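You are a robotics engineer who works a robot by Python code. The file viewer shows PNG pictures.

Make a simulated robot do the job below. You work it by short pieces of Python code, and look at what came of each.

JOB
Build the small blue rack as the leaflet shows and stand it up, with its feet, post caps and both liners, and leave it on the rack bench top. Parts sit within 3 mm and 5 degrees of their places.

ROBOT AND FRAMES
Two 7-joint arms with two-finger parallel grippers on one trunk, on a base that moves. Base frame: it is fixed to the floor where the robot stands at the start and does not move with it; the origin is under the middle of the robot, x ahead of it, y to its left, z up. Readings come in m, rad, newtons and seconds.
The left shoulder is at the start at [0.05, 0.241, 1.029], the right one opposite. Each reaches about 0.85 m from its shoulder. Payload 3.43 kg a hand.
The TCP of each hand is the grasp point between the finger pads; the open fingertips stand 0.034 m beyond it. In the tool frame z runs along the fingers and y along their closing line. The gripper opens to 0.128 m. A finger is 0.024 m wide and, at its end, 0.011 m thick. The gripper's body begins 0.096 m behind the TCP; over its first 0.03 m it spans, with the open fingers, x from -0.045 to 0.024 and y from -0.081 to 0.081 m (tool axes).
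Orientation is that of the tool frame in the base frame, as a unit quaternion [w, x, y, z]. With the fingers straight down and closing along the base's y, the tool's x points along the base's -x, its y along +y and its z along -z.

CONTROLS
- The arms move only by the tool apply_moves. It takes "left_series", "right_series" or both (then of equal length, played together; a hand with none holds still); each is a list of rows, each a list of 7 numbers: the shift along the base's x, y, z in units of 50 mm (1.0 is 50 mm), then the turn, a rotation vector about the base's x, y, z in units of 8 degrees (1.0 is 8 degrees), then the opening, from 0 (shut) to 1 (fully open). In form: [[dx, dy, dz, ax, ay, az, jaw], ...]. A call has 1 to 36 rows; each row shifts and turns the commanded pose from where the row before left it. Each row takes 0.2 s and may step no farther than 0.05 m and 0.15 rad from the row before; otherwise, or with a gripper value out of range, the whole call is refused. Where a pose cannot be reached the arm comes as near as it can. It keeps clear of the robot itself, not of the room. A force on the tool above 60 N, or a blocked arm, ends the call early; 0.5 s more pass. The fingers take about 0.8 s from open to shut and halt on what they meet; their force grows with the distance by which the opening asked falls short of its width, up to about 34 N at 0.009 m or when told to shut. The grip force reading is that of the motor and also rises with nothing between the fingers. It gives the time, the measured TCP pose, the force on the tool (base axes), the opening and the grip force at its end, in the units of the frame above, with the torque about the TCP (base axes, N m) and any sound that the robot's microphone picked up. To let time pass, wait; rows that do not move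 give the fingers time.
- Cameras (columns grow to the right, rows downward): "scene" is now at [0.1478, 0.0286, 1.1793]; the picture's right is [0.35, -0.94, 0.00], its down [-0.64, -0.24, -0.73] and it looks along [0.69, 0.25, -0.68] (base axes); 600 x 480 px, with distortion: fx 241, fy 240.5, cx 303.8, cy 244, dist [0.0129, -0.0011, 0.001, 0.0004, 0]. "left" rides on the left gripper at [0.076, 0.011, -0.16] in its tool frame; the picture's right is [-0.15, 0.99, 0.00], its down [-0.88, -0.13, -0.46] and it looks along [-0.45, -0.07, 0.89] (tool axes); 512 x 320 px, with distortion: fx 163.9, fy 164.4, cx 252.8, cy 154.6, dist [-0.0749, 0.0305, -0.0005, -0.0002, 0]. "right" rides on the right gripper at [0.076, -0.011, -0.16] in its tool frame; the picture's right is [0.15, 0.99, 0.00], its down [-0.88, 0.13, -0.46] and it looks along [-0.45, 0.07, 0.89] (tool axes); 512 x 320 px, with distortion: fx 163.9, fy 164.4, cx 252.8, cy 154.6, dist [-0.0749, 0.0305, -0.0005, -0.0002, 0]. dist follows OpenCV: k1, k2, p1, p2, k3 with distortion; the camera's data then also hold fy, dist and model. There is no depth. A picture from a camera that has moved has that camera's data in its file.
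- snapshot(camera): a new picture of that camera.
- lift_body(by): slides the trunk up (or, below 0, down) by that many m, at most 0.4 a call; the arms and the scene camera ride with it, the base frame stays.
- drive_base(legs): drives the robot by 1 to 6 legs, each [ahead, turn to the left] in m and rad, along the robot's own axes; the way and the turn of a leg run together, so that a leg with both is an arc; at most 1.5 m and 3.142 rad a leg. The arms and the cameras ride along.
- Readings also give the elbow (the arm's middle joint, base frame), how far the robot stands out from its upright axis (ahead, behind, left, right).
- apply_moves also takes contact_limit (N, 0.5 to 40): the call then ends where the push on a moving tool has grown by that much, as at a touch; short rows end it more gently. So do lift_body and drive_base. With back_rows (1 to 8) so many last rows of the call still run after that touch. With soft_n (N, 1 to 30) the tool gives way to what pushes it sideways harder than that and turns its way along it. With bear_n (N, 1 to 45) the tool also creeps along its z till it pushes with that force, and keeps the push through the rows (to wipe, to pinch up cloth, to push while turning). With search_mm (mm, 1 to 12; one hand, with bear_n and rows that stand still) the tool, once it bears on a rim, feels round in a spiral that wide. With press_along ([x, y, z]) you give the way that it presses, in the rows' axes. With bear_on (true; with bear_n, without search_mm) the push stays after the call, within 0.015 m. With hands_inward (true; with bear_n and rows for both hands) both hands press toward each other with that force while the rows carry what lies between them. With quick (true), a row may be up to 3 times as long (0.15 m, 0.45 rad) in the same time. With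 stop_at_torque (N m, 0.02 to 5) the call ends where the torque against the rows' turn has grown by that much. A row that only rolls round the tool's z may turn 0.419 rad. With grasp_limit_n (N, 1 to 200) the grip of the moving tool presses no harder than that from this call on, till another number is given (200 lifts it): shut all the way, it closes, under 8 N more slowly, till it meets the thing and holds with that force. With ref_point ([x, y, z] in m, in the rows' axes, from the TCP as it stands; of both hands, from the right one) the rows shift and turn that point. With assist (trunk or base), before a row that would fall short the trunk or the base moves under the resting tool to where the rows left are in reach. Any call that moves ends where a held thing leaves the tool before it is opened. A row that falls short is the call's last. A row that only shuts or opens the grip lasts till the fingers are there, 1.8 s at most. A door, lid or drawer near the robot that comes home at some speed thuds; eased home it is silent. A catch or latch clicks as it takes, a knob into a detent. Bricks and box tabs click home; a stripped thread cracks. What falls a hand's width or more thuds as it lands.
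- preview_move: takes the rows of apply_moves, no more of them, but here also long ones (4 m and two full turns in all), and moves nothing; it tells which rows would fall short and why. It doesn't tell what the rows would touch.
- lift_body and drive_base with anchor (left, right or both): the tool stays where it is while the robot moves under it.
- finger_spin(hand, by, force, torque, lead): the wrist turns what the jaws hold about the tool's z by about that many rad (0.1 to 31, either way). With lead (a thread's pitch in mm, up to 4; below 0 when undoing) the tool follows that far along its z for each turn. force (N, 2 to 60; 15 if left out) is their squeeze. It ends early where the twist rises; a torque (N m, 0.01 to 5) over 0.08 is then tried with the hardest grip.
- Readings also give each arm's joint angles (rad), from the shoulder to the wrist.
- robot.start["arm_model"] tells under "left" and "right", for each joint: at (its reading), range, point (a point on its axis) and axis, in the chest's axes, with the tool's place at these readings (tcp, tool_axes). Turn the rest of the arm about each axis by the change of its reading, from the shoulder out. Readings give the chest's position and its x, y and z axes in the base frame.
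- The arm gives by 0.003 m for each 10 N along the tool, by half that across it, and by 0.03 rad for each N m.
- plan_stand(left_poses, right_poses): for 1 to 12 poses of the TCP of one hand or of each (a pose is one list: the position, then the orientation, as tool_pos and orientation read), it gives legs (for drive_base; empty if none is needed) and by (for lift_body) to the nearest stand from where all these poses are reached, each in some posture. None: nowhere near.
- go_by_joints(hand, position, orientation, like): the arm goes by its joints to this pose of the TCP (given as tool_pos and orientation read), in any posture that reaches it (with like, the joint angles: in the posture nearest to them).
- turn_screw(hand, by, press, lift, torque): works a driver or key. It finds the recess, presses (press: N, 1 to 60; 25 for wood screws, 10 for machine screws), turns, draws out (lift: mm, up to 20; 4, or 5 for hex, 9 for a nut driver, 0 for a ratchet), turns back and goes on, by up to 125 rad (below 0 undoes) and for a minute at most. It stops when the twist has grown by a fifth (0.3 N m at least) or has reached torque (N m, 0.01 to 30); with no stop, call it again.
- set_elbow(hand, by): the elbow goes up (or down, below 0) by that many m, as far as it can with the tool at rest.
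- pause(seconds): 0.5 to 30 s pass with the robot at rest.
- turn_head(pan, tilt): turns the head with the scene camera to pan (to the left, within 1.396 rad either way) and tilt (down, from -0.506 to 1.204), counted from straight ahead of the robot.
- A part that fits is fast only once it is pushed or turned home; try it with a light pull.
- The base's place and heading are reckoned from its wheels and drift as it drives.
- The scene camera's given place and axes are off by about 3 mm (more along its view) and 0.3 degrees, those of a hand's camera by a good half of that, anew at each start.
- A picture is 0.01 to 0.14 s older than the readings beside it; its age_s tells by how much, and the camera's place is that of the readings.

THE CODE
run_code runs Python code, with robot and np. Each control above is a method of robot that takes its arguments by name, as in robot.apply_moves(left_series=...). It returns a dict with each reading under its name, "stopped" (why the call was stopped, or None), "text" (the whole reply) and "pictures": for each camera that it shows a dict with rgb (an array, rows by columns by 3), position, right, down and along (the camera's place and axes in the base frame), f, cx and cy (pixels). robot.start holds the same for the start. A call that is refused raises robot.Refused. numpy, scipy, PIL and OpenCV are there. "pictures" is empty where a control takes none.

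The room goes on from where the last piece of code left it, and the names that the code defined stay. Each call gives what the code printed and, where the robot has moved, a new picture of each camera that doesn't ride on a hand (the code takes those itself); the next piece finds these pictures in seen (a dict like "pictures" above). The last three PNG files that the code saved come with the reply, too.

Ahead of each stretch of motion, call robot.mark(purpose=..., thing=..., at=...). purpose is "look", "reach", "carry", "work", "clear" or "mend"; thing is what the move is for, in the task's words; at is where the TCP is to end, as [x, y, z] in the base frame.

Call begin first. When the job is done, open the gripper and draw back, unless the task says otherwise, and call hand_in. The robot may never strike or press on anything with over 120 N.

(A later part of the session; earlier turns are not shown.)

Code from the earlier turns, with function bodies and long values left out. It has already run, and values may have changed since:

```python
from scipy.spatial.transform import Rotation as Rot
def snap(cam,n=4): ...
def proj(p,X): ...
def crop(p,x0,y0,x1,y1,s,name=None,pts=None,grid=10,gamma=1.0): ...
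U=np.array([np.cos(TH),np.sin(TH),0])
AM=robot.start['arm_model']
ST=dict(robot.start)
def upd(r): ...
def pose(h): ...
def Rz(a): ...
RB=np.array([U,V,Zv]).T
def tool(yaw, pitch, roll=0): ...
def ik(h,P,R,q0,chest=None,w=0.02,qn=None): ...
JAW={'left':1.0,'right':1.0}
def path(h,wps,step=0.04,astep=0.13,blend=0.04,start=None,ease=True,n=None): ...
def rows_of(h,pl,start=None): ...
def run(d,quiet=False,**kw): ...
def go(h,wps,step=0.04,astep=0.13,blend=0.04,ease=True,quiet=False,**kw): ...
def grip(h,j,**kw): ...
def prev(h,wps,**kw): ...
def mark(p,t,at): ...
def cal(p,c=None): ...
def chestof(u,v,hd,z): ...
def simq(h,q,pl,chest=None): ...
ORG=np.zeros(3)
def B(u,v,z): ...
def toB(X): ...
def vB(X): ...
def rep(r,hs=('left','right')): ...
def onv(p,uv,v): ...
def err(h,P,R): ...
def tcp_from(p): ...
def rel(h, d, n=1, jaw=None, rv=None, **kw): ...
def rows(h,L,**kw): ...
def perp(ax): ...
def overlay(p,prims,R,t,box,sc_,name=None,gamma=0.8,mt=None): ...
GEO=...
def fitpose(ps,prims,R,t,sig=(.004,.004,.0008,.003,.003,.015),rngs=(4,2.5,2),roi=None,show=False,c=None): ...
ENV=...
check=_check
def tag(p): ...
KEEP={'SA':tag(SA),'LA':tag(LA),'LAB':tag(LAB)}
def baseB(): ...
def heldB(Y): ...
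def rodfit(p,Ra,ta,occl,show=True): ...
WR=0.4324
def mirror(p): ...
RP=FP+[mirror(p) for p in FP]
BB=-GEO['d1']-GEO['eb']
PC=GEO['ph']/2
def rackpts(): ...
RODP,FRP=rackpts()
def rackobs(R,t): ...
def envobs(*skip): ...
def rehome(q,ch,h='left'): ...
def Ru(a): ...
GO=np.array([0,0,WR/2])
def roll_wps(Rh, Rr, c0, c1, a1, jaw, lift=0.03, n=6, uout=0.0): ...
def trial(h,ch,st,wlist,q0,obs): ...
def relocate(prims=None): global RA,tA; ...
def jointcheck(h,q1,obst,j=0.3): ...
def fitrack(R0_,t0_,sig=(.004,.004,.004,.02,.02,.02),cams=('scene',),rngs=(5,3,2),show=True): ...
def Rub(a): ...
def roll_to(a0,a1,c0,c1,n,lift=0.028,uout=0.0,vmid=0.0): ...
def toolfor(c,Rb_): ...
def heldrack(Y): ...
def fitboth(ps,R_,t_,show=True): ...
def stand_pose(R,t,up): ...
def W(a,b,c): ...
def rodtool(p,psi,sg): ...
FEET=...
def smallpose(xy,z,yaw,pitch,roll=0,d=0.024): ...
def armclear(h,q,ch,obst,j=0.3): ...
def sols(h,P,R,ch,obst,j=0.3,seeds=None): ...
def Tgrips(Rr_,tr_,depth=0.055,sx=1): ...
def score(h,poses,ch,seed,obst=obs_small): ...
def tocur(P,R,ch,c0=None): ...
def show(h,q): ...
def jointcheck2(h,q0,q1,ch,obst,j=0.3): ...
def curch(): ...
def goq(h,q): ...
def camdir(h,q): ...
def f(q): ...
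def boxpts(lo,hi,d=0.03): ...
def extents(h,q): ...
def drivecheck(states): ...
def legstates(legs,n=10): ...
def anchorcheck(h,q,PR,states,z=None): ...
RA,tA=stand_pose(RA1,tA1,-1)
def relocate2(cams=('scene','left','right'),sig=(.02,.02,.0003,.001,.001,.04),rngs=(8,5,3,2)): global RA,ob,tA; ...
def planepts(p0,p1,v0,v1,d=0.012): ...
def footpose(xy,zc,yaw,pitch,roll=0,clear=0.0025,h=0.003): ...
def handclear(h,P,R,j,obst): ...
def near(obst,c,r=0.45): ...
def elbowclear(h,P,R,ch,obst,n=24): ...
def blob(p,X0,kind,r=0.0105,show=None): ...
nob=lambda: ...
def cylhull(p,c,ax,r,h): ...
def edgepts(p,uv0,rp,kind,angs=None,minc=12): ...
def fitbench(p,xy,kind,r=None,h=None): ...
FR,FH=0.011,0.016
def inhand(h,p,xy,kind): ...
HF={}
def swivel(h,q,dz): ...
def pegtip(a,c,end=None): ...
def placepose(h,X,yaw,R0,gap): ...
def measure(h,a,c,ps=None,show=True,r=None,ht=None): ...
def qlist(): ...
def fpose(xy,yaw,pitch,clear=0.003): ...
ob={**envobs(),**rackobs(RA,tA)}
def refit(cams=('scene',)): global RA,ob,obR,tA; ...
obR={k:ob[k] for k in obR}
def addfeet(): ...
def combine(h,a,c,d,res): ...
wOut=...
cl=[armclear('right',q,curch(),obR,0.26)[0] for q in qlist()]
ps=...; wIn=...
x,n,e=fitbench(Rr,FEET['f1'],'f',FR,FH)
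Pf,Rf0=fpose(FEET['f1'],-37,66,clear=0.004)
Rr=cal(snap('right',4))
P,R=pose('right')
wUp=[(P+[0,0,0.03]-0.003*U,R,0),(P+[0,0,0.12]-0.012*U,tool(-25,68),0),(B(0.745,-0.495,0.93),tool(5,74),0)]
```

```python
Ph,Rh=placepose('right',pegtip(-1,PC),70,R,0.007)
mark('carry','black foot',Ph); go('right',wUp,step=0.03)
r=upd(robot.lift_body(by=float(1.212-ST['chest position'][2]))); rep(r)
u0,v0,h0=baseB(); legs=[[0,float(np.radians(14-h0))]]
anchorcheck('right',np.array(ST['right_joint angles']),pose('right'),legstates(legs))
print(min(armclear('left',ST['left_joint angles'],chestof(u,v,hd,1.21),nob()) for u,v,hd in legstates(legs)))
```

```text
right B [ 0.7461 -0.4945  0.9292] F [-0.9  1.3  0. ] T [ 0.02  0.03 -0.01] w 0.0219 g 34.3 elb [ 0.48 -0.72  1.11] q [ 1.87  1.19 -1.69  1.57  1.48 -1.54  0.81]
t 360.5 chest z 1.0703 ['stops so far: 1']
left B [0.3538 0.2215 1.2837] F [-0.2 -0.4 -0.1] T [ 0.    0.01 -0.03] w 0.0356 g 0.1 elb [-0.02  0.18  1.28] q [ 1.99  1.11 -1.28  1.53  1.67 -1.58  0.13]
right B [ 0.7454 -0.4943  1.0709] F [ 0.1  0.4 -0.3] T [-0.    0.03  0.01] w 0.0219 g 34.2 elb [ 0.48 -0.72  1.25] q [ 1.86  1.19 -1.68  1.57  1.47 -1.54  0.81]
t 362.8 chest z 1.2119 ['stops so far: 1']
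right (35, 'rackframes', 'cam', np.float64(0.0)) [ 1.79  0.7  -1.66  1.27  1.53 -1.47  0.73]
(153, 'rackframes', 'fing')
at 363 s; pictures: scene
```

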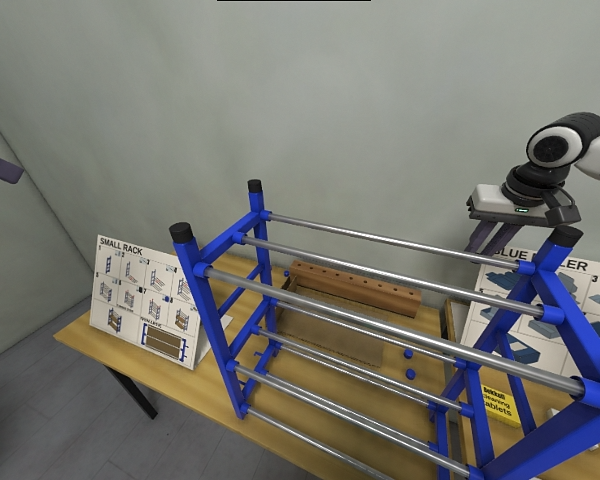

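```python
print(min(armclear('right',ST['right_joint angles'],chestof(u,v,hd,1.21),obR,0.17) for u,v,hd in legstates(legs)))
r=upd(robot.drive_base(legs=legs)); rep(r); print(baseB())
ps=relocate2(cams=('scene',),sig=(.01,.01,.0003,.001,.001,.02),rngs=(6,4,2)); obR={k:ob[k] for k in obR}; addfeet()
P,R=pose('right')
for yaw in(40,60,80):
    Ph,Rh=placepose('right',pegtip(-1,PC),yaw,tool(0,66),0.007)
    w=[(B(0.56,-0.64,1.22),tool(yaw/2,58),0),(Ph+B(0.04,-0.06,0.035)-ORG,tool(yaw,60),0),(Ph,Rh,0)]
    for dz in(0,0.04):
        print(yaw,dz,end=' '); check('right',w,obR,q0=swivel('right',ST['right_joint angles'],dz)); print(np.round(abs(qlist()).max(0),2))
```

```text
(41, 'rackframes', 'cam')
left B [0.4958 0.1255 1.2826] F [-0.2  0.5  0.3] T [-0.01 -0.04  0.  ] w 0.0356 g 0.1 elb [0.12 0.18 1.28] q [ 1.99  1.11 -1.28  1.53  1.67 -1.58  0.13]
right B [ 0.6876 -0.6684  1.0718] F [-0.4  1.1  0.3] T [-0.06  0.02  0.04] w 0.0219 g 34.7 elb [ 0.37 -0.82  1.25] q [ 1.86  1.18 -1.68  1.57  1.47 -1.54  0.81]
t 364.2 chest z 1.2119 ['stops so far: 1']
(np.float64(0.0638), np.float64(-0.3613), np.float64(14.84))
fit n [746] rms 0.75 [-0.8  2.3 -1.1 -0.2  1.   5.9] sd [0.1 0.1 0.1 0.4 0.4 0.5]
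drift [0.5 2.3 0. ] deg 0.34
base (np.float64(0.0641), np.float64(-0.3612), np.float64(14.5))
40 0 rows 14 err 0.0000 q [ 2.41  1.1  -1.25  2.24  2.28 -1.8   0.93] dq 0.11 {'rackframes': ('fing', 1, 13)}
[2.41 1.47 1.66 2.24 2.28 1.89 0.93]
40 0.04 rows 14 err 0.0000 q [ 2.8   1.12 -1.69  2.24  2.34 -1.66  0.8 ] dq 0.11 {'rackframes': ('fing', 1, 13)}
[2.81 1.47 2.12 2.24 2.34 1.79 0.8 ]
60 0 rows 15 err 0.0000 q [ 2.36  1.17 -1.25  2.2   2.34 -1.75  0.5 ] dq 0.10 {'rackframes': ('fing', 1, 14)}
[2.36 1.5  1.66 2.2  2.34 1.84 0.78]
60 0.04 rows 15 err 0.0000 q [ 2.75  1.19 -1.7   2.2   2.39 -1.64  0.39] dq 0.11 {'rackframes': ('fing', 1, 14)}
[2.75 1.49 2.12 2.2  2.39 1.77 0.78]
80 0 rows 17 err 0.0000 q [ 2.3   1.2  -1.28  2.13  2.4  -1.75  0.1 ] dq 0.10 {'rackframes': ('fing', 1, 16)}
[2.3  1.5  1.67 2.13 2.4  1.85 0.77]
80 0.04 rows 17 err 0.0000 q [ 2.69  1.21 -1.72  2.13  2.46 -1.65 -0.01] dq 0.11 {'rackframes': ('fing', 1, 16)}
[2.69 1.5  2.12 2.13 2.46 1.79 0.77]
at 364 s; pictures: scene
```

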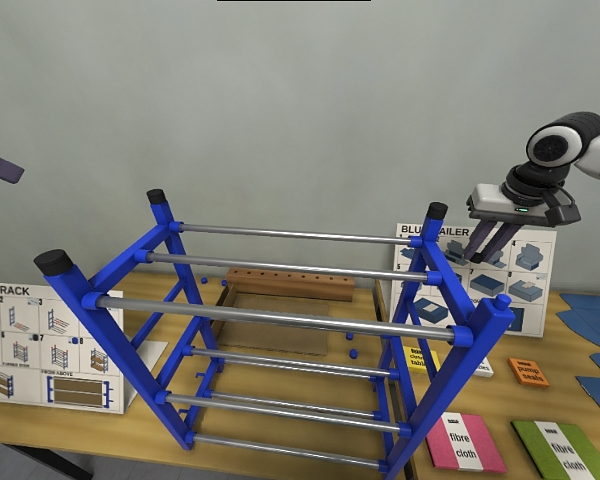

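```python
yaw=50; Ph,Rh=placepose('right',pegtip(-1,PC),yaw,tool(0,66),0.008)
w=[(B(0.56,-0.64,1.22),tool(yaw/2,58),0),(Ph+B(0.04,-0.06,0.035)-ORG,tool(yaw,60),0),(Ph,Rh,0)]
prev('right',w)
mark('carry','black foot',Ph); go('right',w); print(err('right',Ph,Rh)); d,tilt=measure('right',-1,PC)
```

```text
14 every row is in reach
right B [ 0.3771 -0.4957  1.2693] F [-0.2  0.5 -0.3] T [ 0.01 -0.01  0.02] w 0.0219 g 33.7 elb [ 0.34 -0.82  1.32] q [ 2.38  1.14 -1.25  2.22  2.31 -1.78  0.71]
t 367.5 chest z 1.2119 ['stops so far: 1']
(array([ 0.2, -0.8,  0.6]), array([ 2.2, -0.1, -2.4]))
fit n [243] rms 0.41 [-0.8  1.3  1.5  0.7 -2.7  1.6] sd [0.5 0.6 0.8 1.5 1.9 2.4]
mouth-peg (mm) [ 1.8 -2.4  7.2] tilt (mrad) [6.7 0.5] peg shift [-0.8  1.3  1.5]
at 367 s; pictures: scene, m.png
```

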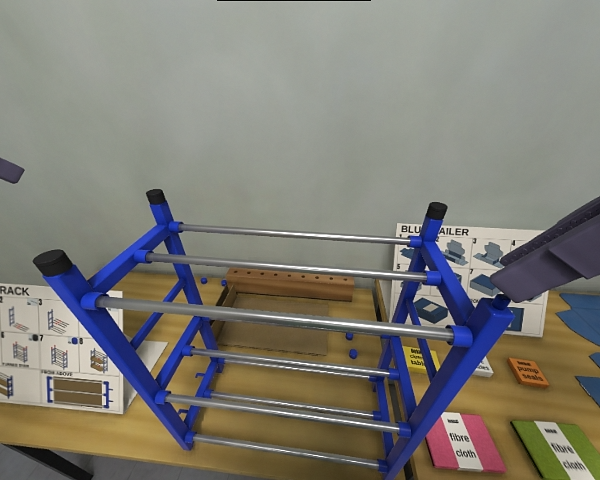

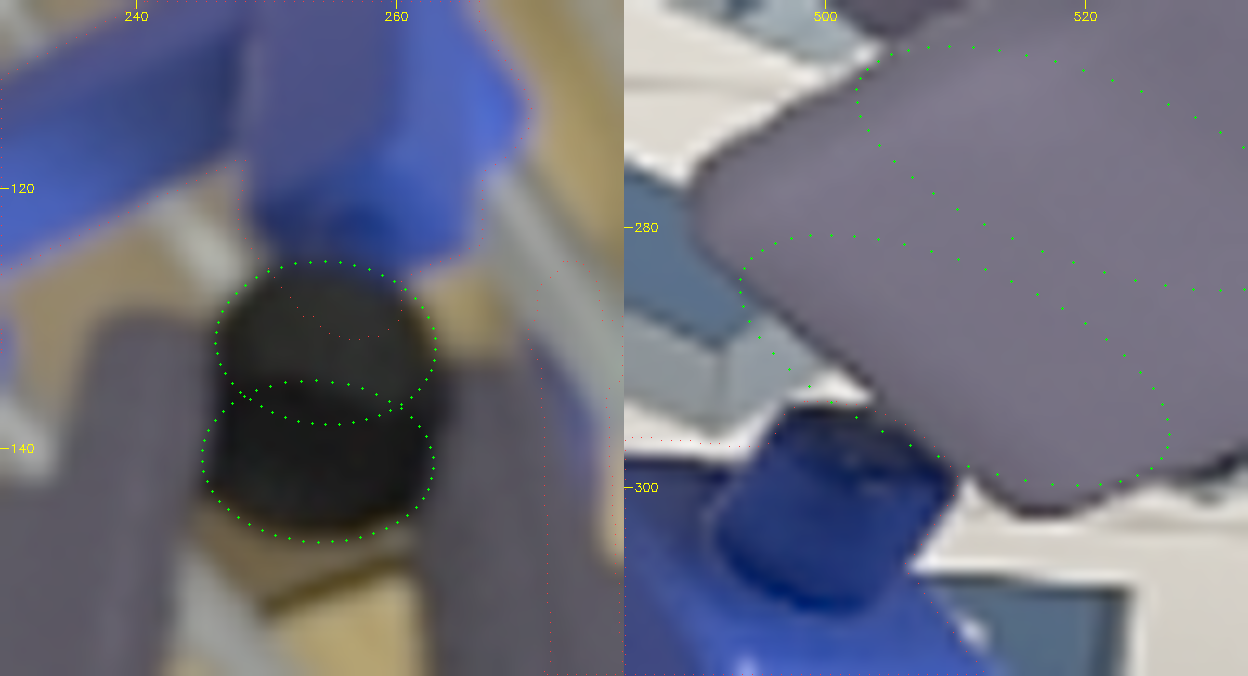

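```python
mark('work','black foot',pose('right')[0]-[0,0,0.018]); z0=pose('right')[0][2]
r=rel('right',(-0.0015,0.0028,-0.003),n=2)
d,tilt=measure('right',-1,PC)
if np.hypot(*d[:2])<0.0015:
    r=rows('right',[(0,0,0)]*2,bear_n=12,press_along=[0,0,-1],search_mm=4); print(pose('right')[0][2]-z0)
    d,tilt=measure('right',-1,PC,show=False)
```

```text
right B [ 0.3754 -0.4916  1.2648] F [-1.   0.  -0.4] T [0.02 0.02 0.01] w 0.0219 g 34.0 elb [ 0.34 -0.82  1.32] q [ 2.38  1.14 -1.25  2.23  2.31 -1.76  0.73]
t 368.2 chest z 1.2119 ['stops so far: 1']
fit n [243] rms 0.41 [-0.4  0.9  0.6  1.3 -1.1 -0.5] sd [0.5 0.6 0.7 1.5 1.9 2.3]
mouth-peg (mm) [-0.6  0.5  4.6] tilt (mrad) [ 4.7 -0.2] peg shift [-0.4  0.9  0.6]
STOPPED stopped in row 2 (right hand): it sank and bears again, or is held from two sides; the commanded pose is now the measured one
right B [ 0.3754 -0.4928  1.2494] F [-0.1  1.2  0.4] T [ 0.03  0.09 -0.01] w 0.0219 g 33.6 elb [ 0.34 -0.82  1.32] q [ 2.35  1.17 -1.24  2.3   2.28 -1.73  0.73]
t 371.9 chest z 1.2118 ['the right tool went since the first touch: [-0.0001, 0.0003, -0.0094]', 'heard: snap', 'stops so far: 1']
-0.01990000000000003
mouth-peg (mm) [  1.    1.8 -12.1] tilt (mrad) [-10.6  -1.7] peg shift [-0.3 -0.2  0.3]
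at 372 s; pictures: scene, m.png
```

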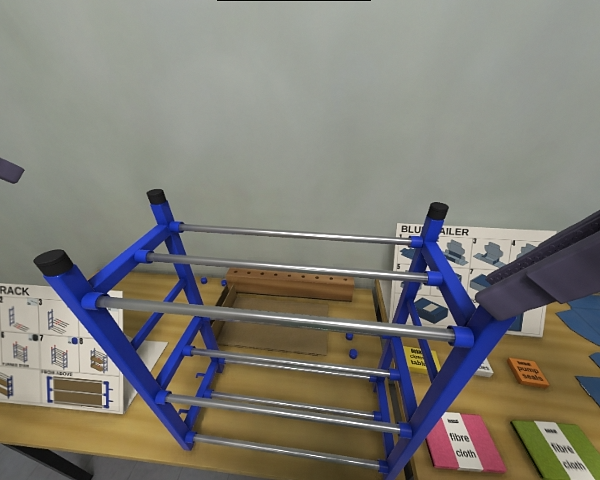

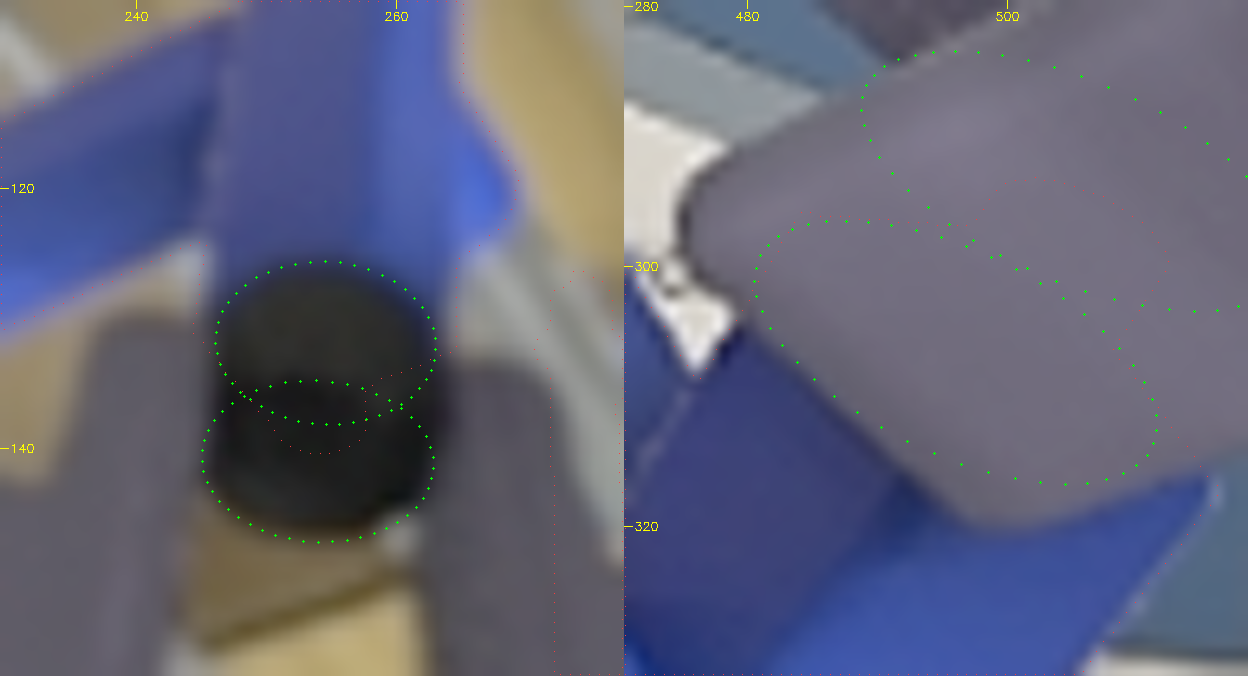

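```python
# rack point cloud incl. feet and hooks (object coords)
def ring(c,ax,r,n=8): e1,e2=perp(np.array(ax,float)); a=np.linspace(0,2*np.pi,n,endpoint=False); return np.array(c)+r*(np.cos(a)[:,None]*e1+np.sin(a)[:,None]*e2)
FEETP=np.array([[a*GEO['du'],b,c] for a in(-1,1) for c in(PC,WR-PC) for b in(BB-0.006,BB+0.002)])
HOOKP=np.array([[a,GEO['d2']+db,WR+dc] for a in(-0.042,0.042) for db,dc in[(0,0.01),(0,0.022),(0.004,0.032),(0.012,0.04)]])
FRP2=np.vstack([FRP,FEETP,HOOKP])
def rackobs(R,t): return {'rackrods':(toB(RODP@R.T+t),0.006),'rackframes':(toB(FRP2@R.T+t),0.011)}
c0=toB(RA@GO+tA); print(c0); Rb0=RB.T@RA; yaw0=np.degrees(np.arctan2(-Rb0[0,2],Rb0[1,2])); print('yaw',yaw0)
def rollposes(c0,Rb0,cE,yawE=0.0):
    K=[(0,0,c0[0],c0[2]),(0.08,2,c0[0]+0.002,c0[2]+0.035),(0.2,18,0.485,1.025),(0.33,45,0.535,1.062),(0.45,72,0.556,1.072),(0.6,108,0.556,1.075),(0.72,136,0.535,1.075),(0.84,162,0.49,1.065),(0.93,177,cE[0]+0.002,cE[2]+0.035),(1.0,180,cE[0],cE[2]+0.012)]
    from scipy.interpolate import PchipInterpolator
    K=np.array(K); f=PchipInterpolator(K[:,0],K[:,1:]); y0=np.degrees(np.arctan2(-Rb0[0,2],Rb0[1,2])); out=[]
    for s_ in np.linspace(0,1,41)[1:]:
        th,u,z=f(s_); Rr_=RB@Rz(y0+(yawE-y0)*s_)@Rot.from_rotvec([0,np.radians(th),0]).as_matrix()@Rz(-y0)@Rb0
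        out.append((Rr_,B(u,c0[1]+(cE[1]-c0[1])*s_,z)-Rr_@GO))
    return out
cE=np.array([0.466,-0.281,0.7-BB+FH]); RS=rollposes(c0,Rb0,cE)
from scipy.spatial import cKDTree
ET={k:cKDTree(v) for k,v in ENV.items()}
for k in ET: print(k,round(min(ET[k].query(toB(FRP2@R.T+t))[0].min() for R,t in RS[2:-2])-0.011,3),end='; ')
print('near u',min(toB(FRP2@R.T+t)[:,0].min() for R,t in RS))
DEP=0.055
for z in(1.21,1.12):
  ch_=chestof(*baseB(),z)
  for h,sd_ in(('left',[1.3,.9,-1.8,1.1,0,1.6,-.5]),('right',[0.9,1.2,-1.6,1.9,0.3,0.7,-0.9])):
    q=ik(h,*Tgrips(RA,tA,DEP,-1)[h],np.array(sd_),ch_,w=0.01)[0]; o=simq(h,q,[Tgrips(R,t,DEP,-1)[h]+(0,) for R,t in RS],ch_); Q=np.array([x[0] for x in o]); rg=np.array(AM[h]['range'])
    print(z,h,'err %.4f'%max(x[1] for x in o),np.round(q,2),np.round(Q[-1],2),'marg',np.round(np.minimum(Q-rg[:,0],rg[:,1]-Q).min(0),2),'dq %.2f'%abs(np.diff(Q,axis=0)).max(),min(armclear(h,x,ch_,envobs('bench'),0.15) for x in Q[::2]))
```

```text
[ 0.4665 -0.2795  0.9355]
yaw -0.8525099964954117
leaflet 0.135; wall 0.051; stand 0.106; tabs 0.051; bench 0.025; bench2 0.03; rear 0.73; leaf2 0.036; near u 0.30857867487924323
1.21 left err 0.0002 [ 1.15  0.7  -1.8   1.01  0.03  1.51 -0.6 ] [ 1.61  0.7  -2.43  1.25  0.47  1.47  2.37] marg [1.26 0.94 0.14 0.79 2.4  0.41 0.63] dq 0.11 (20, 'leaflet', 'wrist')
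1.21 right err 0.0002 [ 0.81  1.3  -1.65  1.81  0.28  0.89 -0.99] [ 1.27  1.41 -1.98  1.97  0.3   0.85  2.27] marg [1.57 1.09 0.59 0.49 2.56 1.11 0.7 ] dq 0.14 (95, 'bench2', 'body')
1.12 left err 0.0002 [ 1.32  0.85 -1.79  1.27  0.03  1.41 -0.44] [ 1.86  0.78 -2.45  1.42  0.47  1.42  2.52] marg [1.04 1.   0.12 0.92 2.4  0.46 0.47] dq 0.11 (20, 'leaflet', 'wrist')
1.12 right err 0.0002 [ 0.95  1.47 -1.58  2.04  0.22  0.8  -0.76] [ 1.28  1.57 -1.71  2.13  0.15  0.78  2.62] marg [1.56 0.97 0.86 0.36 2.65 1.15 0.33] dq 0.14 (95, 'bench2', 'body')
at 372 s; pictures: none, as the robot has not moved
```

```python
ob={**envobs(),**rackobs(RA,tA)}; ch=curch(); G=Tgrips(RA,tA,DEP,-1)
PLg,RLg=G['left']; PRg,RRg=G['right']
PL0,RL0=B(0.405,0.03,1.05),Rz(25)@RLg
qL0=ik('left',PL0,RL0,np.array([0.9,1.0,-1.35,1.6,0,1.0,-0.2]),ch,w=0.01)[0]; print(np.round(qL0,2)); jointcheck('left',qL0,nob())
wL=[(B(0.425,-0.015,0.945),Rz(12)@RLg,0.4),(B(0.44,-0.085,0.9365),Rz(5)@RLg,0.4),(PLg,RLg,0.4)]
J0=dict(JAW); JAW['left']=0.28
check('left',wL,nob(),q0=qL0,start=(PL0,RL0),step=0.03); print([armclear('left',q,ch,{'leaflet':ob['leaflet']},0.4)[0] for q in qlist()]); qLg=check.last[0]
o=simq('left',qLg,[Tgrips(R,t,DEP,-1)['left']+(0,) for R,t in RS],ch); print(np.round(o[-1][0],2))
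P,R=pose('right'); JAW['right']=0.26
w0=[(P+[0,0,0.035],R,0.26),(B(0.43,-0.62,1.24),tool(60,40),0.3)]
check('right',w0,nob()); q1=check.last[0]
PR0,RR0=PRg-0.115*RRg[:,2]+[0,0,0.02],RRg
qR0=ik('right',PR0,RR0,np.array([0.8,1.3,-1.5,1.6,0.2,1.1,-0.8]),ch,w=0.01)[0]; print(np.round(qR0,2)); jointcheck2('right',q1,qR0,ch,nob())
print([np.round(toB(rehome(q1+(qR0-q1)*s_,ch,'right')[0]),2).tolist() for s_ in np.linspace(0,1,6)])
wR=[(PRg-0.095*RRg[:,2],RRg,0.4),(PRg,RRg,0.4)]
check('right',wR,nob(),q0=qR0,start=(PR0,RR0),step=0.03); JAW.update(J0)
```

```text
[ 0.89  1.4  -1.3   1.53  0.03  1.29 -0.43]
[[0.5, 0.12, 1.28], [0.59, 0.2, 1.27], [0.63, 0.24, 1.27], [0.62, 0.2, 1.24], [0.55, 0.11, 1.16], [0.41, 0.03, 1.05]] {'rackframes': (55, 'fing', np.float64(1.0))}
rows 10 err 0.0000 q [ 0.96  0.72 -1.42  1.03 -0.24  1.51 -0.46] dq 0.09 {'leaflet': ('wrist', 15, 9), 'rackrods': ('fing', 19, 8), 'rackframes': ('fing', 3, 5)}
[148, 128, 104, 80, 59, 43, 31, 20, 27, 15]
[ 1.43  0.81 -2.06  1.27  0.2   1.4   2.53]
rows 7 err 0.0001 q [ 2.24  1.92 -1.3   2.2   2.27 -1.57 -0.23] dq 0.24 {'rackrods': ('fing', 54, 0), 'rackframes': ('fing', 6, 0)}
[ 0.71  1.5  -1.57  1.68  0.21  1.22 -0.91]
right (21, 'rackframes', 'fing')
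[[0.43, -0.62, 1.24], [0.59, -0.65, 1.24], [0.69, -0.67, 1.22], [0.72, -0.65, 1.16], [0.65, -0.58, 1.06], [0.46, -0.56, 0.96]]
rows 6 err 0.0000 q [ 0.73  1.3  -1.56  1.81  0.25  0.89 -0.97] dq 0.08 {'rackrods': ('fing', 20, 3), 'rackframes': ('fing', 10, 1)}
at 372 s; pictures: none, as the robot has not moved
```

```python
wL=[(B(0.43,0.0,0.94),Rz(10)@RLg,0.45),(B(0.445,-0.08,0.9355),Rz(4)@RLg,0.45),(PLg,RLg,0.4)]
J0=dict(JAW); JAW['left']=0.28
check('left',wL,nob(),q0=qL0,start=(PL0,RL0),step=0.03,blend=0.025); print([armclear('left',q,ch,{'leaflet':ob['leaflet']},0.4)[0] for q in qlist()])
JAW['right']=0.26
for w0 in([(P+[0,0,0.035],R,0.26),(B(0.385,-0.57,1.28),tool(50,55),0.3)],[(P+[0,0,0.035],R,0.26),(B(0.40,-0.60,1.26),tool(55,48),0.3)]):
    check('right',w0,nob()); q1=check.last[0]
    for back,du in[(0.15,-0.02),(0.17,-0.04)]:
        PR0,RR0=PRg-back*RRg[:,2]+[0,0,0.04]+du*U,Rz(-12)@RRg
        qR0=ik('right',PR0,RR0,np.array([0.8,1.3,-1.5,1.6,0.2,1.1,-0.8]),ch,w=0.01)[0]; print(np.round(qR0,2),end=' '); jointcheck2('right',q1,qR0,ch,nob())
JAW.update(J0)
```

```text
rows 10 err 0.0000 q [ 0.95  0.72 -1.42  1.03 -0.24  1.51 -0.46] dq 0.14 {'leaflet': ('cam', 15, 7), 'rackrods': ('fing', 20, 9), 'rackframes': ('fing', 15, 9)}
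[146, 123, 95, 66, 44, 31, 23, 15, 25, 15]
rows 5 err 0.0000 q [ 2.38  1.49 -1.15  2.24  2.3  -1.82  0.45] dq 0.13 {'rackrods': ('fing', 53, 0), 'rackframes': ('fing', 6, 0)}
[ 0.7   1.7  -1.7   1.85  0.41  1.18 -1.11] right (28, 'rackframes', 'fing')
[ 0.69  1.75 -1.75  1.84  0.4   1.25 -1.14] right (27, 'rackframes', 'fing')
rows 6 err 0.0001 q [ 2.32  1.74 -1.18  2.25  2.29 -1.73  0.12] dq 0.19 {'rackrods': ('fing', 54, 0), 'rackframes': ('fing', 6, 0)}
[ 0.7   1.7  -1.7   1.85  0.41  1.18 -1.11] right (53, 'rackframes', 'fing')
[ 0.69  1.75 -1.75  1.84  0.4   1.25 -1.14] right (54, 'rackframes', 'fing')
at 372 s; pictures: none, as the robot has not moved
```

```python
mark('clear','black foot',w0[-1][0]); r=rows('right',[(0,0,0,0.24),(0,0,0,0.28)])
P,R=pose('right'); w0=[(P+[0,0,0.035],R,0.28),(B(0.40,-0.60,1.26),tool(55,48),0.42)]; go('right',w0)
refit(); addfeet(); G=Tgrips(RA,tA,DEP,-1); PLg,RLg=G['left']; PRg,RRg=G['right']
PR0,RR0=PRg-0.15*RRg[:,2]+[0,0,0.04]-0.02*U,Rz(-12)@RRg
qR0=ik('right',PR0,RR0,np.array([0.7,1.4,-1.55,1.7,0.3,1.1,-0.9]),curch(),w=0.01)[0]; jointcheck('right',qR0,nob(),0.42); jointcheck('left',qL0,nob())
mark('reach','rack frames',PRg); goq('right',qR0); goq('left',qL0)
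c0=toB(RA@GO+tA); Rb0=RB.T@RA; RS=rollposes(c0,Rb0,cE)
wL=[(B(0.43,0.0,0.94),Rz(10)@RLg,0.45),(B(0.445,-0.08,0.9355),Rz(4)@RLg,0.45),(PLg,RLg,0.4)]
wR=[(PRg-0.095*RRg[:,2],RRg,0.42),(PRg,RRg,0.4)]
pv={h:rows_of(h,w+[Tgrips(R,t,DEP,-1)[h]+(0.15,) for R,t in RS[1::2]]) for h,w in(('left',wL),('right',wR))}
n=max(len(x) for x in pv.values()); pv={h:[[0,0,0,0,0,0,0.4]]*(n-len(x))+x for h,x in pv.items()}
print(robot.preview_move(left_series=pv['left'],right_series=pv['right'])['text'])
```

```text
right B [ 0.3773 -0.4916  1.2488] F [0.6 0.5 0.4] T [-0.03  0.04  0.02] w 0.036 g 0.0 elb [ 0.34 -0.82  1.31] q [ 2.35  1.17 -1.24  2.29  2.28 -1.73  0.73]
t 372.8 chest z 1.2119 ['stops so far: 1']
right B [ 0.3978 -0.5985  1.2615] F [0.5 0.  0.1] T [ 0.02  0.02 -0.01] w 0.0541 g 0.0 elb [ 0.22 -0.89  1.19] q [ 2.29  1.74 -1.14  2.26  2.3  -1.72  0.13]
t 374.5 chest z 1.2119 ['stops so far: 1']
fit n [731] rms 0.76 [-0.4 -0.9 -1.2 -0.3  1.2 -1.1] sd [0.1 0.1 0.1 0.4 0.4 0.6]
[ 0.4627 -0.4965  0.9355] [ 0.4696 -0.0642  0.9355]
[[0.4, -0.6, 1.26], [0.55, -0.59, 1.26], [0.66, -0.62, 1.22], [0.69, -0.63, 1.15], [0.62, -0.6, 1.05], [0.44, -0.59, 0.98]] {'rackframes': (44, 'fing', np.float64(0.2))}
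[[0.5, 0.12, 1.28], [0.59, 0.2, 1.27], [0.63, 0.24, 1.27], [0.62, 0.2, 1.24], [0.55, 0.11, 1.16], [0.41, 0.03, 1.05]] {'rackframes': (56, 'fing', np.float64(1.0))}
right B [ 0.441  -0.5921  0.9748] F [-1.   0.1 -0.6] T [0.02 0.01 0.01] w 0.0541 g 0.0 elb [ 0.24 -0.88  1.23] q [ 0.65  1.71 -1.66  1.86  0.42  1.19 -1.11]
t 379.0 chest z 1.2096 ['stops so far: 1']
left B [0.4061 0.0302 1.0479] F [-0.1  0.3 -0.6] T [ 0.01 -0.    0.02] w 0.0356 g 0.1 elb [0.04 0.19 1.17] q [ 0.88  1.4  -1.3   1.52  0.02  1.29 -0.43]
t 383.3 chest z 1.2127 ['stops so far: 1']
every row is in reach
at 383 s; pictures: scene
```

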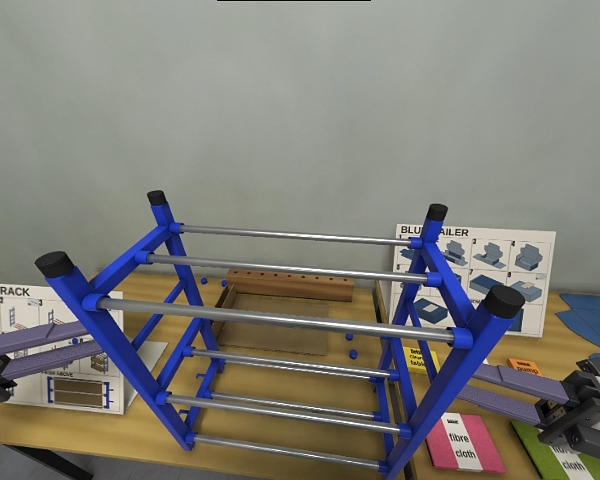

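```python
cL=check('left',wL,nob(),step=0.03,blend=0.025); cR=check('right',wR,nob(),step=0.03,blend=0.025)
def handoff(h,p,show=True):
    """where the rung's centre is in the tool frame, and the rack's attitude relative to the ideal grip"""
    c=0 if h=='right' else WR; X0=RA@np.array([0,0,c])+tA
    Rf,tf=fitpose(p,RP,RA,tA,sig=(.003,.003,.003,.008,.008,.008),rngs=(4,2.5,2),show=show,c=X0); P,R=tcp_from(p); Pg,Rg=Tgrips(Rf,tf,DEP,-1)[h]
    d=vB(Pg-P); rv=vB(Rot.from_matrix(Rg@R.T).as_rotvec()); print(h,'to go (mm)',np.round(d*1000,1),'mrad',np.round(rv*1000,1)); return d,rv,Rf,tf
if min(cL[0],cR[0])>8 and max(cL[1],cR[1])<0.002:
    mark('reach','rack frames',PLg); pl=path('left',wL,step=0.03,blend=0.025)
    r=run({'left':pl,'right':path('right',wR,blend=0.025,n=len(pl))}); print(err('left',PLg,RLg),err('right',PRg,RRg))
    for h in('left','right'):
        p=cal(snap(h,5)); o=handoff(h,p); overlay(p,RP,o[2],o[3],(60,0,460,230),3,h[0]+'.png')
```

```text
rows 10 err 0.0000 q [ 0.95  0.73 -1.41  1.04 -0.25  1.51 -0.46] dq 0.14 {'leaflet': ('wrist', 15, 9), 'rackrods': ('fing', 20, 9), 'rackframes': ('fing', 15, 9)}
rows 8 err 0.0002 q [ 0.73  1.3  -1.57  1.82  0.25  0.89 -0.98] dq 0.09 {'rackrods': ('fing', 20, 7), 'rackframes': ('fing', 14, 3)}
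left B [ 0.4708 -0.1179  0.936 ] F [ 0.1  0.6 -0.8] T [-0.    0.02  0.  ] w 0.0508 g 0.1 elb [0.2  0.12 1.07] q [ 0.93  0.72 -1.36  1.02 -0.28  1.52 -0.44]
right B [ 0.4625 -0.4403  0.9339] F [-0.2 -0.   0.8] T [-0.02  0.03 -0.02] w 0.0513 g 0.1 elb [ 0.31 -0.85  1.14] q [ 0.7   1.3  -1.54  1.81  0.24  0.89 -0.98]
t 385.8 chest z 1.2127 ['stops so far: 1']
(array([2.1, 1.3, 0.5]), array([-4.2,  0.7,  1. ])) (array([-1.1,  1.2, -1.6]), array([-4.8, -3.5, -3.2]))
fit n [436] rms 0.82 [-1.5 -1.3  1.1 -0.  -1.1 -1.8] sd [0.1 0.1 0.1 0.5 0.6 0.8]
left to go (mm) [-2.2 -2.7 -1.1] mrad [ 5.4 -0.8 -5.5]
fit n [479] rms 0.81 [-0.6  3.4 -0.6  1.4 -0.2 -1.4] sd [0.1 0.1 0.1 0.5 0.5 0.7]
right to go (mm) [-0.1  2.6  1.2] mrad [5.3 4.6 3.3]
at 386 s; pictures: scene, l.png, r.png
```

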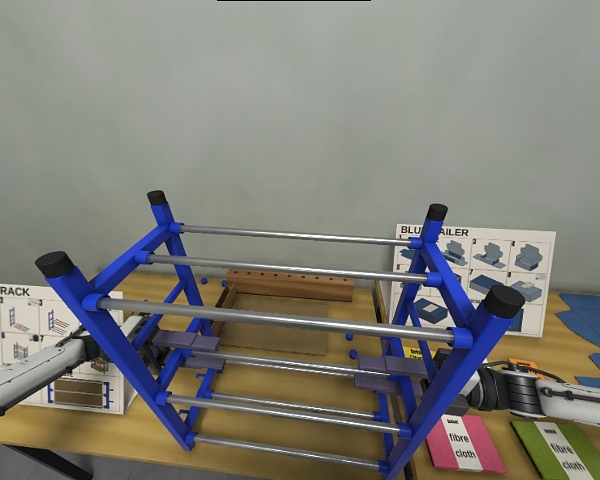

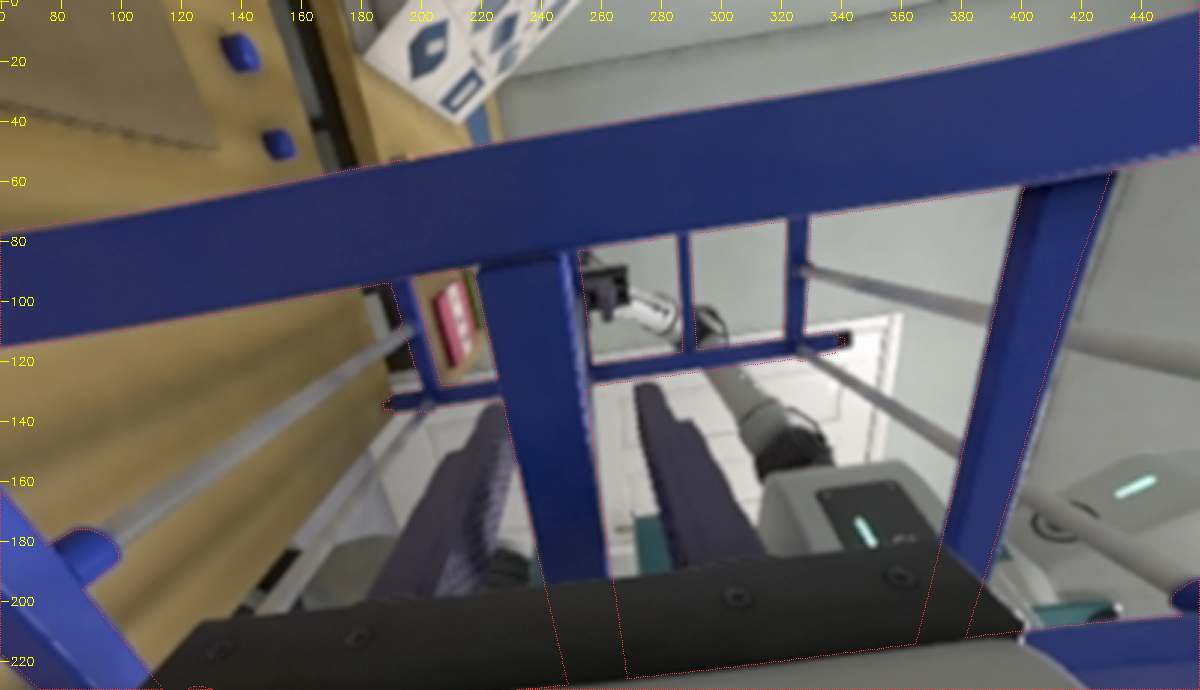

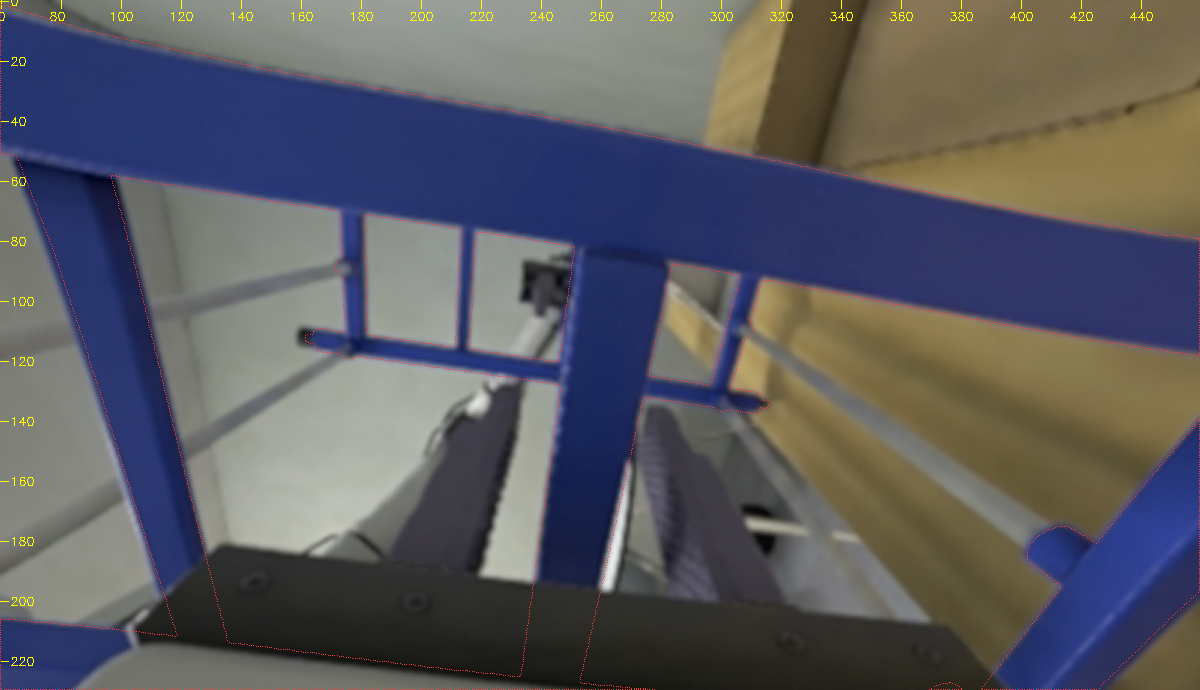

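```python
Lp=cal(snap('left',3)); print('chest/head front',np.round(toB(onv(Lp,[[315,160],[385,165],[412,162],[450,150]],-0.33)),3).tolist())
mark('reach','rack frames',PLg)
r=upd(robot.apply_moves(left_series=[[0,0,-0.001/0.05,0,0,0,0.2]],right_series=[[0,0,0.001/0.05,0,0,0,0.2]]))
r=upd(robot.apply_moves(left_series=[[0,0,0,0,0,0,0]],right_series=[[0,0,0,0,0,0,0]],grasp_limit_n=18)); JAW.update(left=0,right=0); rep(r)
H0={}
for h in('left','right'):
    d,rv,Rf,tf=handoff(h,cal(snap(h,5)),False); P,R=pose(h); d[2]=0; H0[h]=(P,R,P+RB@d)
RA0,tA0=RA.copy(),tA.copy()
def rollpath(h,lst,pre=0.002):
    P0,R0,Xh=H0[h]; X0=Tgrips(RA0,tA0,DEP,-1)[h][0]; out=[]
    for R,t in lst:
        dR=R@RA0.T; Rk=dR@R0; out.append((Xh+Tgrips(R,t,DEP,-1)[h][0]-X0+dR@(P0-Xh)+pre*Rk[:,2],Rk,0))
    return out
c0=toB(RA@GO+tA); RS=rollposes(c0,RB.T@RA,cE); PATH={h:rollpath(h,RS) for h in H0}
ROWS={h:rows_of(h,PATH[h],start=H0[h][:2]) for h in H0}
print(np.round([[np.linalg.norm(x[:3])*50,np.linalg.norm(x[3:6])*8] for x in ROWS['left']],1).tolist())
```

```text
chest/head front [[0.312, -0.33, 1.084], [0.265, -0.33, 1.282], [0.264, -0.33, 1.357], [0.288, -0.33, 1.444]]
left B [ 0.4692 -0.1184  0.9366] F [0.3 1.4 2.6] T [ 0.08  0.04 -0.03] w 0.0188 g 17.2 elb [0.2  0.12 1.07] q [ 0.92  0.72 -1.36  1.03 -0.28  1.52 -0.44]
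right B [ 0.4626 -0.4422  0.9358] F [-0.2 -0.4  3.1] T [-0.11  0.05 -0.01] w 0.0189 g 17.0 elb [ 0.32 -0.85  1.14] q [ 0.7   1.3  -1.54  1.82  0.24  0.88 -0.97]
t 387.6 chest z 1.2127 ['stops so far: 1']
left to go (mm) [-1.2 -1.6 -0.7] mrad [ 5.4 -0.7 -5.2]
right to go (mm) [-0.2  2.8 -1.1] mrad [4.6 1.2 1.9]
[[11.0, 0.2], [10.9, 0.6], [11.1, 0.9], [11.5, 1.5], [12.3, 2.8], [12.5, 3.7], [12.0, 4.1], [10.8, 4.2], [11.3, 4.4], [13.2, 5.0], [13.8, 5.4], [12.6, 5.6], [9.7, 5.5], [6.7, 5.4], [6.4, 5.5], [5.4, 5.6], [3.8, 5.7], [1.6, 5.8], [0.8, 5.9], [0.7, 6.0], [0.6, 6.1], [0.5, 6.1], [0.4, 6.0], [0.2, 6.0], [1.5, 5.9], [3.8, 5.9], [5.3, 5.9], [6.1, 5.8], [6.3, 5.7], [8.3, 5.7], [10.4, 5.6], [11.1, 5.5], [10.4, 5.2], [9.0, 4.8], [12.5, 5.0], [14.6, 4.5], [12.8, 3.1], [9.2, 1.7], [8.3, 1.2], [7.5, 0.5]]
at 388 s; pictures: scene
```

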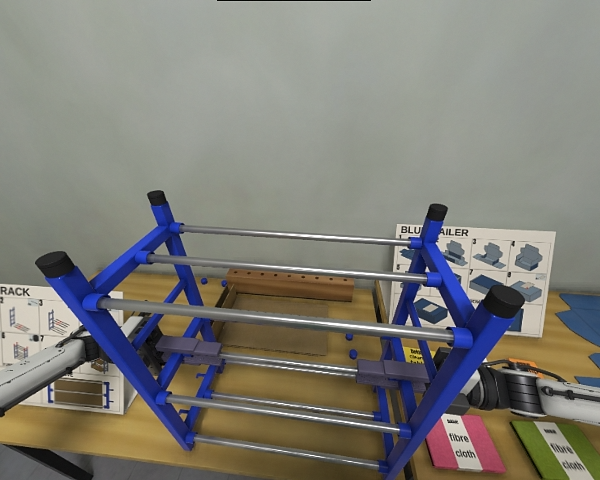

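```python
mark('carry','rack',PATH['left'][-1][0])
r=upd(robot.apply_moves(left_series=ROWS['left'][:4],right_series=ROWS['right'][:4])); rep(r)
FL,FRt=vB(ST['left_ft_force']),vB(ST['right_ft_force'])
ok=(not r['stopped']) and 'heard' not in r['text'] and FL[1]>-2 and max(abs(FL).max(),abs(FRt).max())<14
print(ok)
if ok:
    r=upd(robot.apply_moves(left_series=ROWS['left'][4:21],right_series=ROWS['right'][4:21])); rep(r)
    print([err(h,*PATH[h][20][:2]) for h in H0])
```

```text
left B [ 0.473  -0.1187  0.9782] F [-0.6  1.3 -3.9] T [ 0.06 -0.07  0.13] w 0.0188 g 17.4 elb [0.2  0.13 1.09] q [ 0.98  0.78 -1.35  1.15 -0.26  1.46 -0.3 ]
right B [ 0.4691 -0.441   0.9804] F [-1.4 -2.3 -4. ] T [ 0.05  0.09 -0.12] w 0.0189 g 17.1 elb [ 0.3  -0.86  1.16] q [ 0.77  1.38 -1.5   1.92  0.22  0.85 -0.81]
t 389.0 chest z 1.2127 ['stops so far: 1']
True
left B [ 0.5572 -0.1191  1.0713] F [ 0.4  5.1 -3.4] T [-0.09  0.07 -0.04] w 0.0188 g 17.5 elb [0.26 0.11 1.15] q [ 1.33  0.61 -1.61  0.87 -0.03  1.55  1.31]
right B [ 0.5556 -0.4409  1.0714] F [-0.6 -4.3 -3.7] T [0.13 0.2  0.21] w 0.0189 g 17.2 elb [ 0.33 -0.85  1.18] q [ 1.17  1.34 -1.57  1.78  0.13  0.9   1.1 ]
t 392.9 chest z 1.217 ['stops so far: 1']
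[(array([ 0.6,  1.6, -2.8]), array([-1.3,  4.6, -0.9])), (array([ 1.9, -0.3, -2.8]), array([ 5.3,  5.5, -0.7]))]
at 393 s; pictures: scene
```

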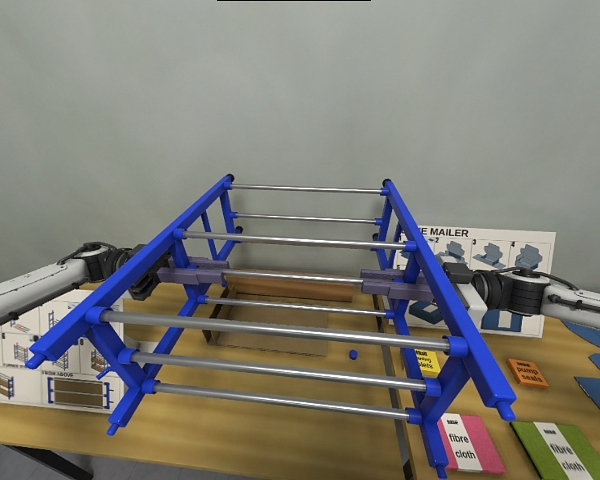

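```python
r=upd(robot.apply_moves(left_series=ROWS['left'][21:],right_series=ROWS['right'][21:])); rep(r)
print([err(h,*PATH[h][-1][:2]) for h in H0])
R_,t_,ps=fitrack(*RS[-1],sig=(.004,.004,.004,.01,.01,.01),cams=('scene','left','right'),rngs=(4,2.5,2))
for a in(-1,1):
    for c in(PC,WR-PC): print(np.round(toB(R_@np.array([a*GEO['du'],BB-FH,c])+t_),4))
```

```text
left B [ 0.4638 -0.1203  1.0002] F [ 0.8  6.3 -3.7] T [-0.27 -0.1   0.13] w 0.0188 g 17.4 elb [0.21 0.15 1.16] q [ 1.38  0.83 -2.    1.28  0.17  1.39  2.55]
right B [ 0.4686 -0.4419  1.0021] F [-1.  -5.5 -4.5] T [0.04 0.11 0.05] w 0.0189 g 16.9 elb [ 0.31 -0.86  1.18] q [ 1.13  1.42 -1.84  1.97  0.27  0.85  2.28]
t 396.9 chest z 1.211 ['stops so far: 1']
[(array([-0.4,  0.7, -3.9]), array([-12.8,   2. ,   2.1])), (array([ 3.9, -1.1, -1.3]), array([-5.2,  1.2, -3.5]))]
fit n [736, 377, 362] rms 1.08 [-0.2 -0.4 -3.3 -8.  -1.2  4.7] sd [0.  0.  0.1 0.3 0.3 0.2]
[ 0.5493 -0.4926  0.7104]
[ 0.5474 -0.0741  0.7071]
[ 0.385  -0.4933  0.7102]
[ 0.383  -0.0749  0.7069]
at 397 s; pictures: scene
```

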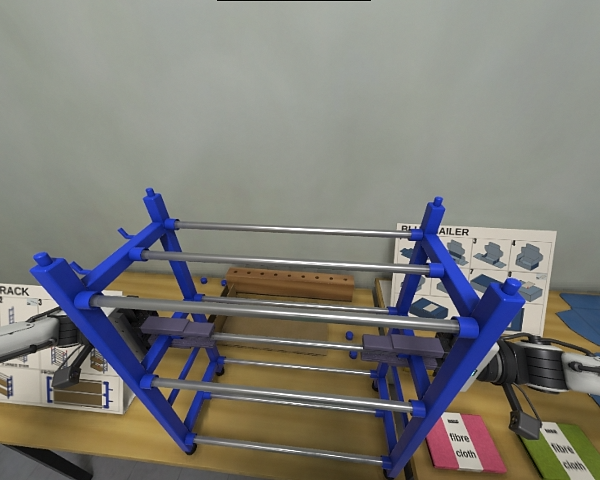

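```python
mark('carry','rack',pose('left')[0]-[0,0,0.008])
def two(dl,dr,n=1,jl=None,jr=None,**kw):
    S_={h+'_series':[[*map(float,RB@np.array(d)/0.05/n),0,0,0,JAW[h] if j is None else j]]*n for h,d,j in(('left',dl,jl),('right',dr,jr))}
    r=upd(robot.apply_moves(**S_,**kw)); JAW['left']=S_['left_series'][0][6]; JAW['right']=S_['right_series'][0][6]; rep(r); return r
r=two((-0.002,0,-0.0085),(-0.004,0,-0.0118),n=5,contact_limit=6)
R_,t_,ps=fitrack(R_,t_-[0,0,0.008],sig=(.004,.004,.004,.01,.01,.01),cams=('scene','left','right'),rngs=(4,2.5,2))
for a in(-1,1):
    for c in(PC,WR-PC): print(np.round(toB(R_@np.array([a*GEO['du'],BB-FH,c])+t_),4))
```

```text
STOPPED stopped in row 5 (right hand): the force on the tool changed by as much as was asked; the commanded pose now lies on the row's line, as far along as t
left B [ 0.4621 -0.1197  0.9921] F [-0.3  3.1 -0.5] T [-0.05 -0.06 -0.01] w 0.0188 g 17.3 elb [0.21 0.15 1.16] q [ 1.37  0.83 -2.    1.27  0.16  1.4   2.54]
right B [ 0.4644 -0.4407  0.9918] F [ 1.  -2.7 -0.3] T [0.01 0.02 0.  ] w 0.0189 g 17.1 elb [ 0.31 -0.86  1.18] q [ 1.1   1.41 -1.84  1.96  0.29  0.86  2.24]
t 398.7 chest z 1.2111 ['stops so far: 1']
fit n [709, 389, 375] rms 1.08 [-3.   0.4 -0.7  7.6 -0.9 -1.9] sd [0.  0.1 0.1 0.3 0.3 0.2]
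[ 0.5462 -0.4901  0.7002]
[ 0.5451 -0.0716  0.7   ]
[ 0.3819 -0.4905  0.6999]
[ 0.3807 -0.0721  0.6997]
at 399 s; pictures: scene
```

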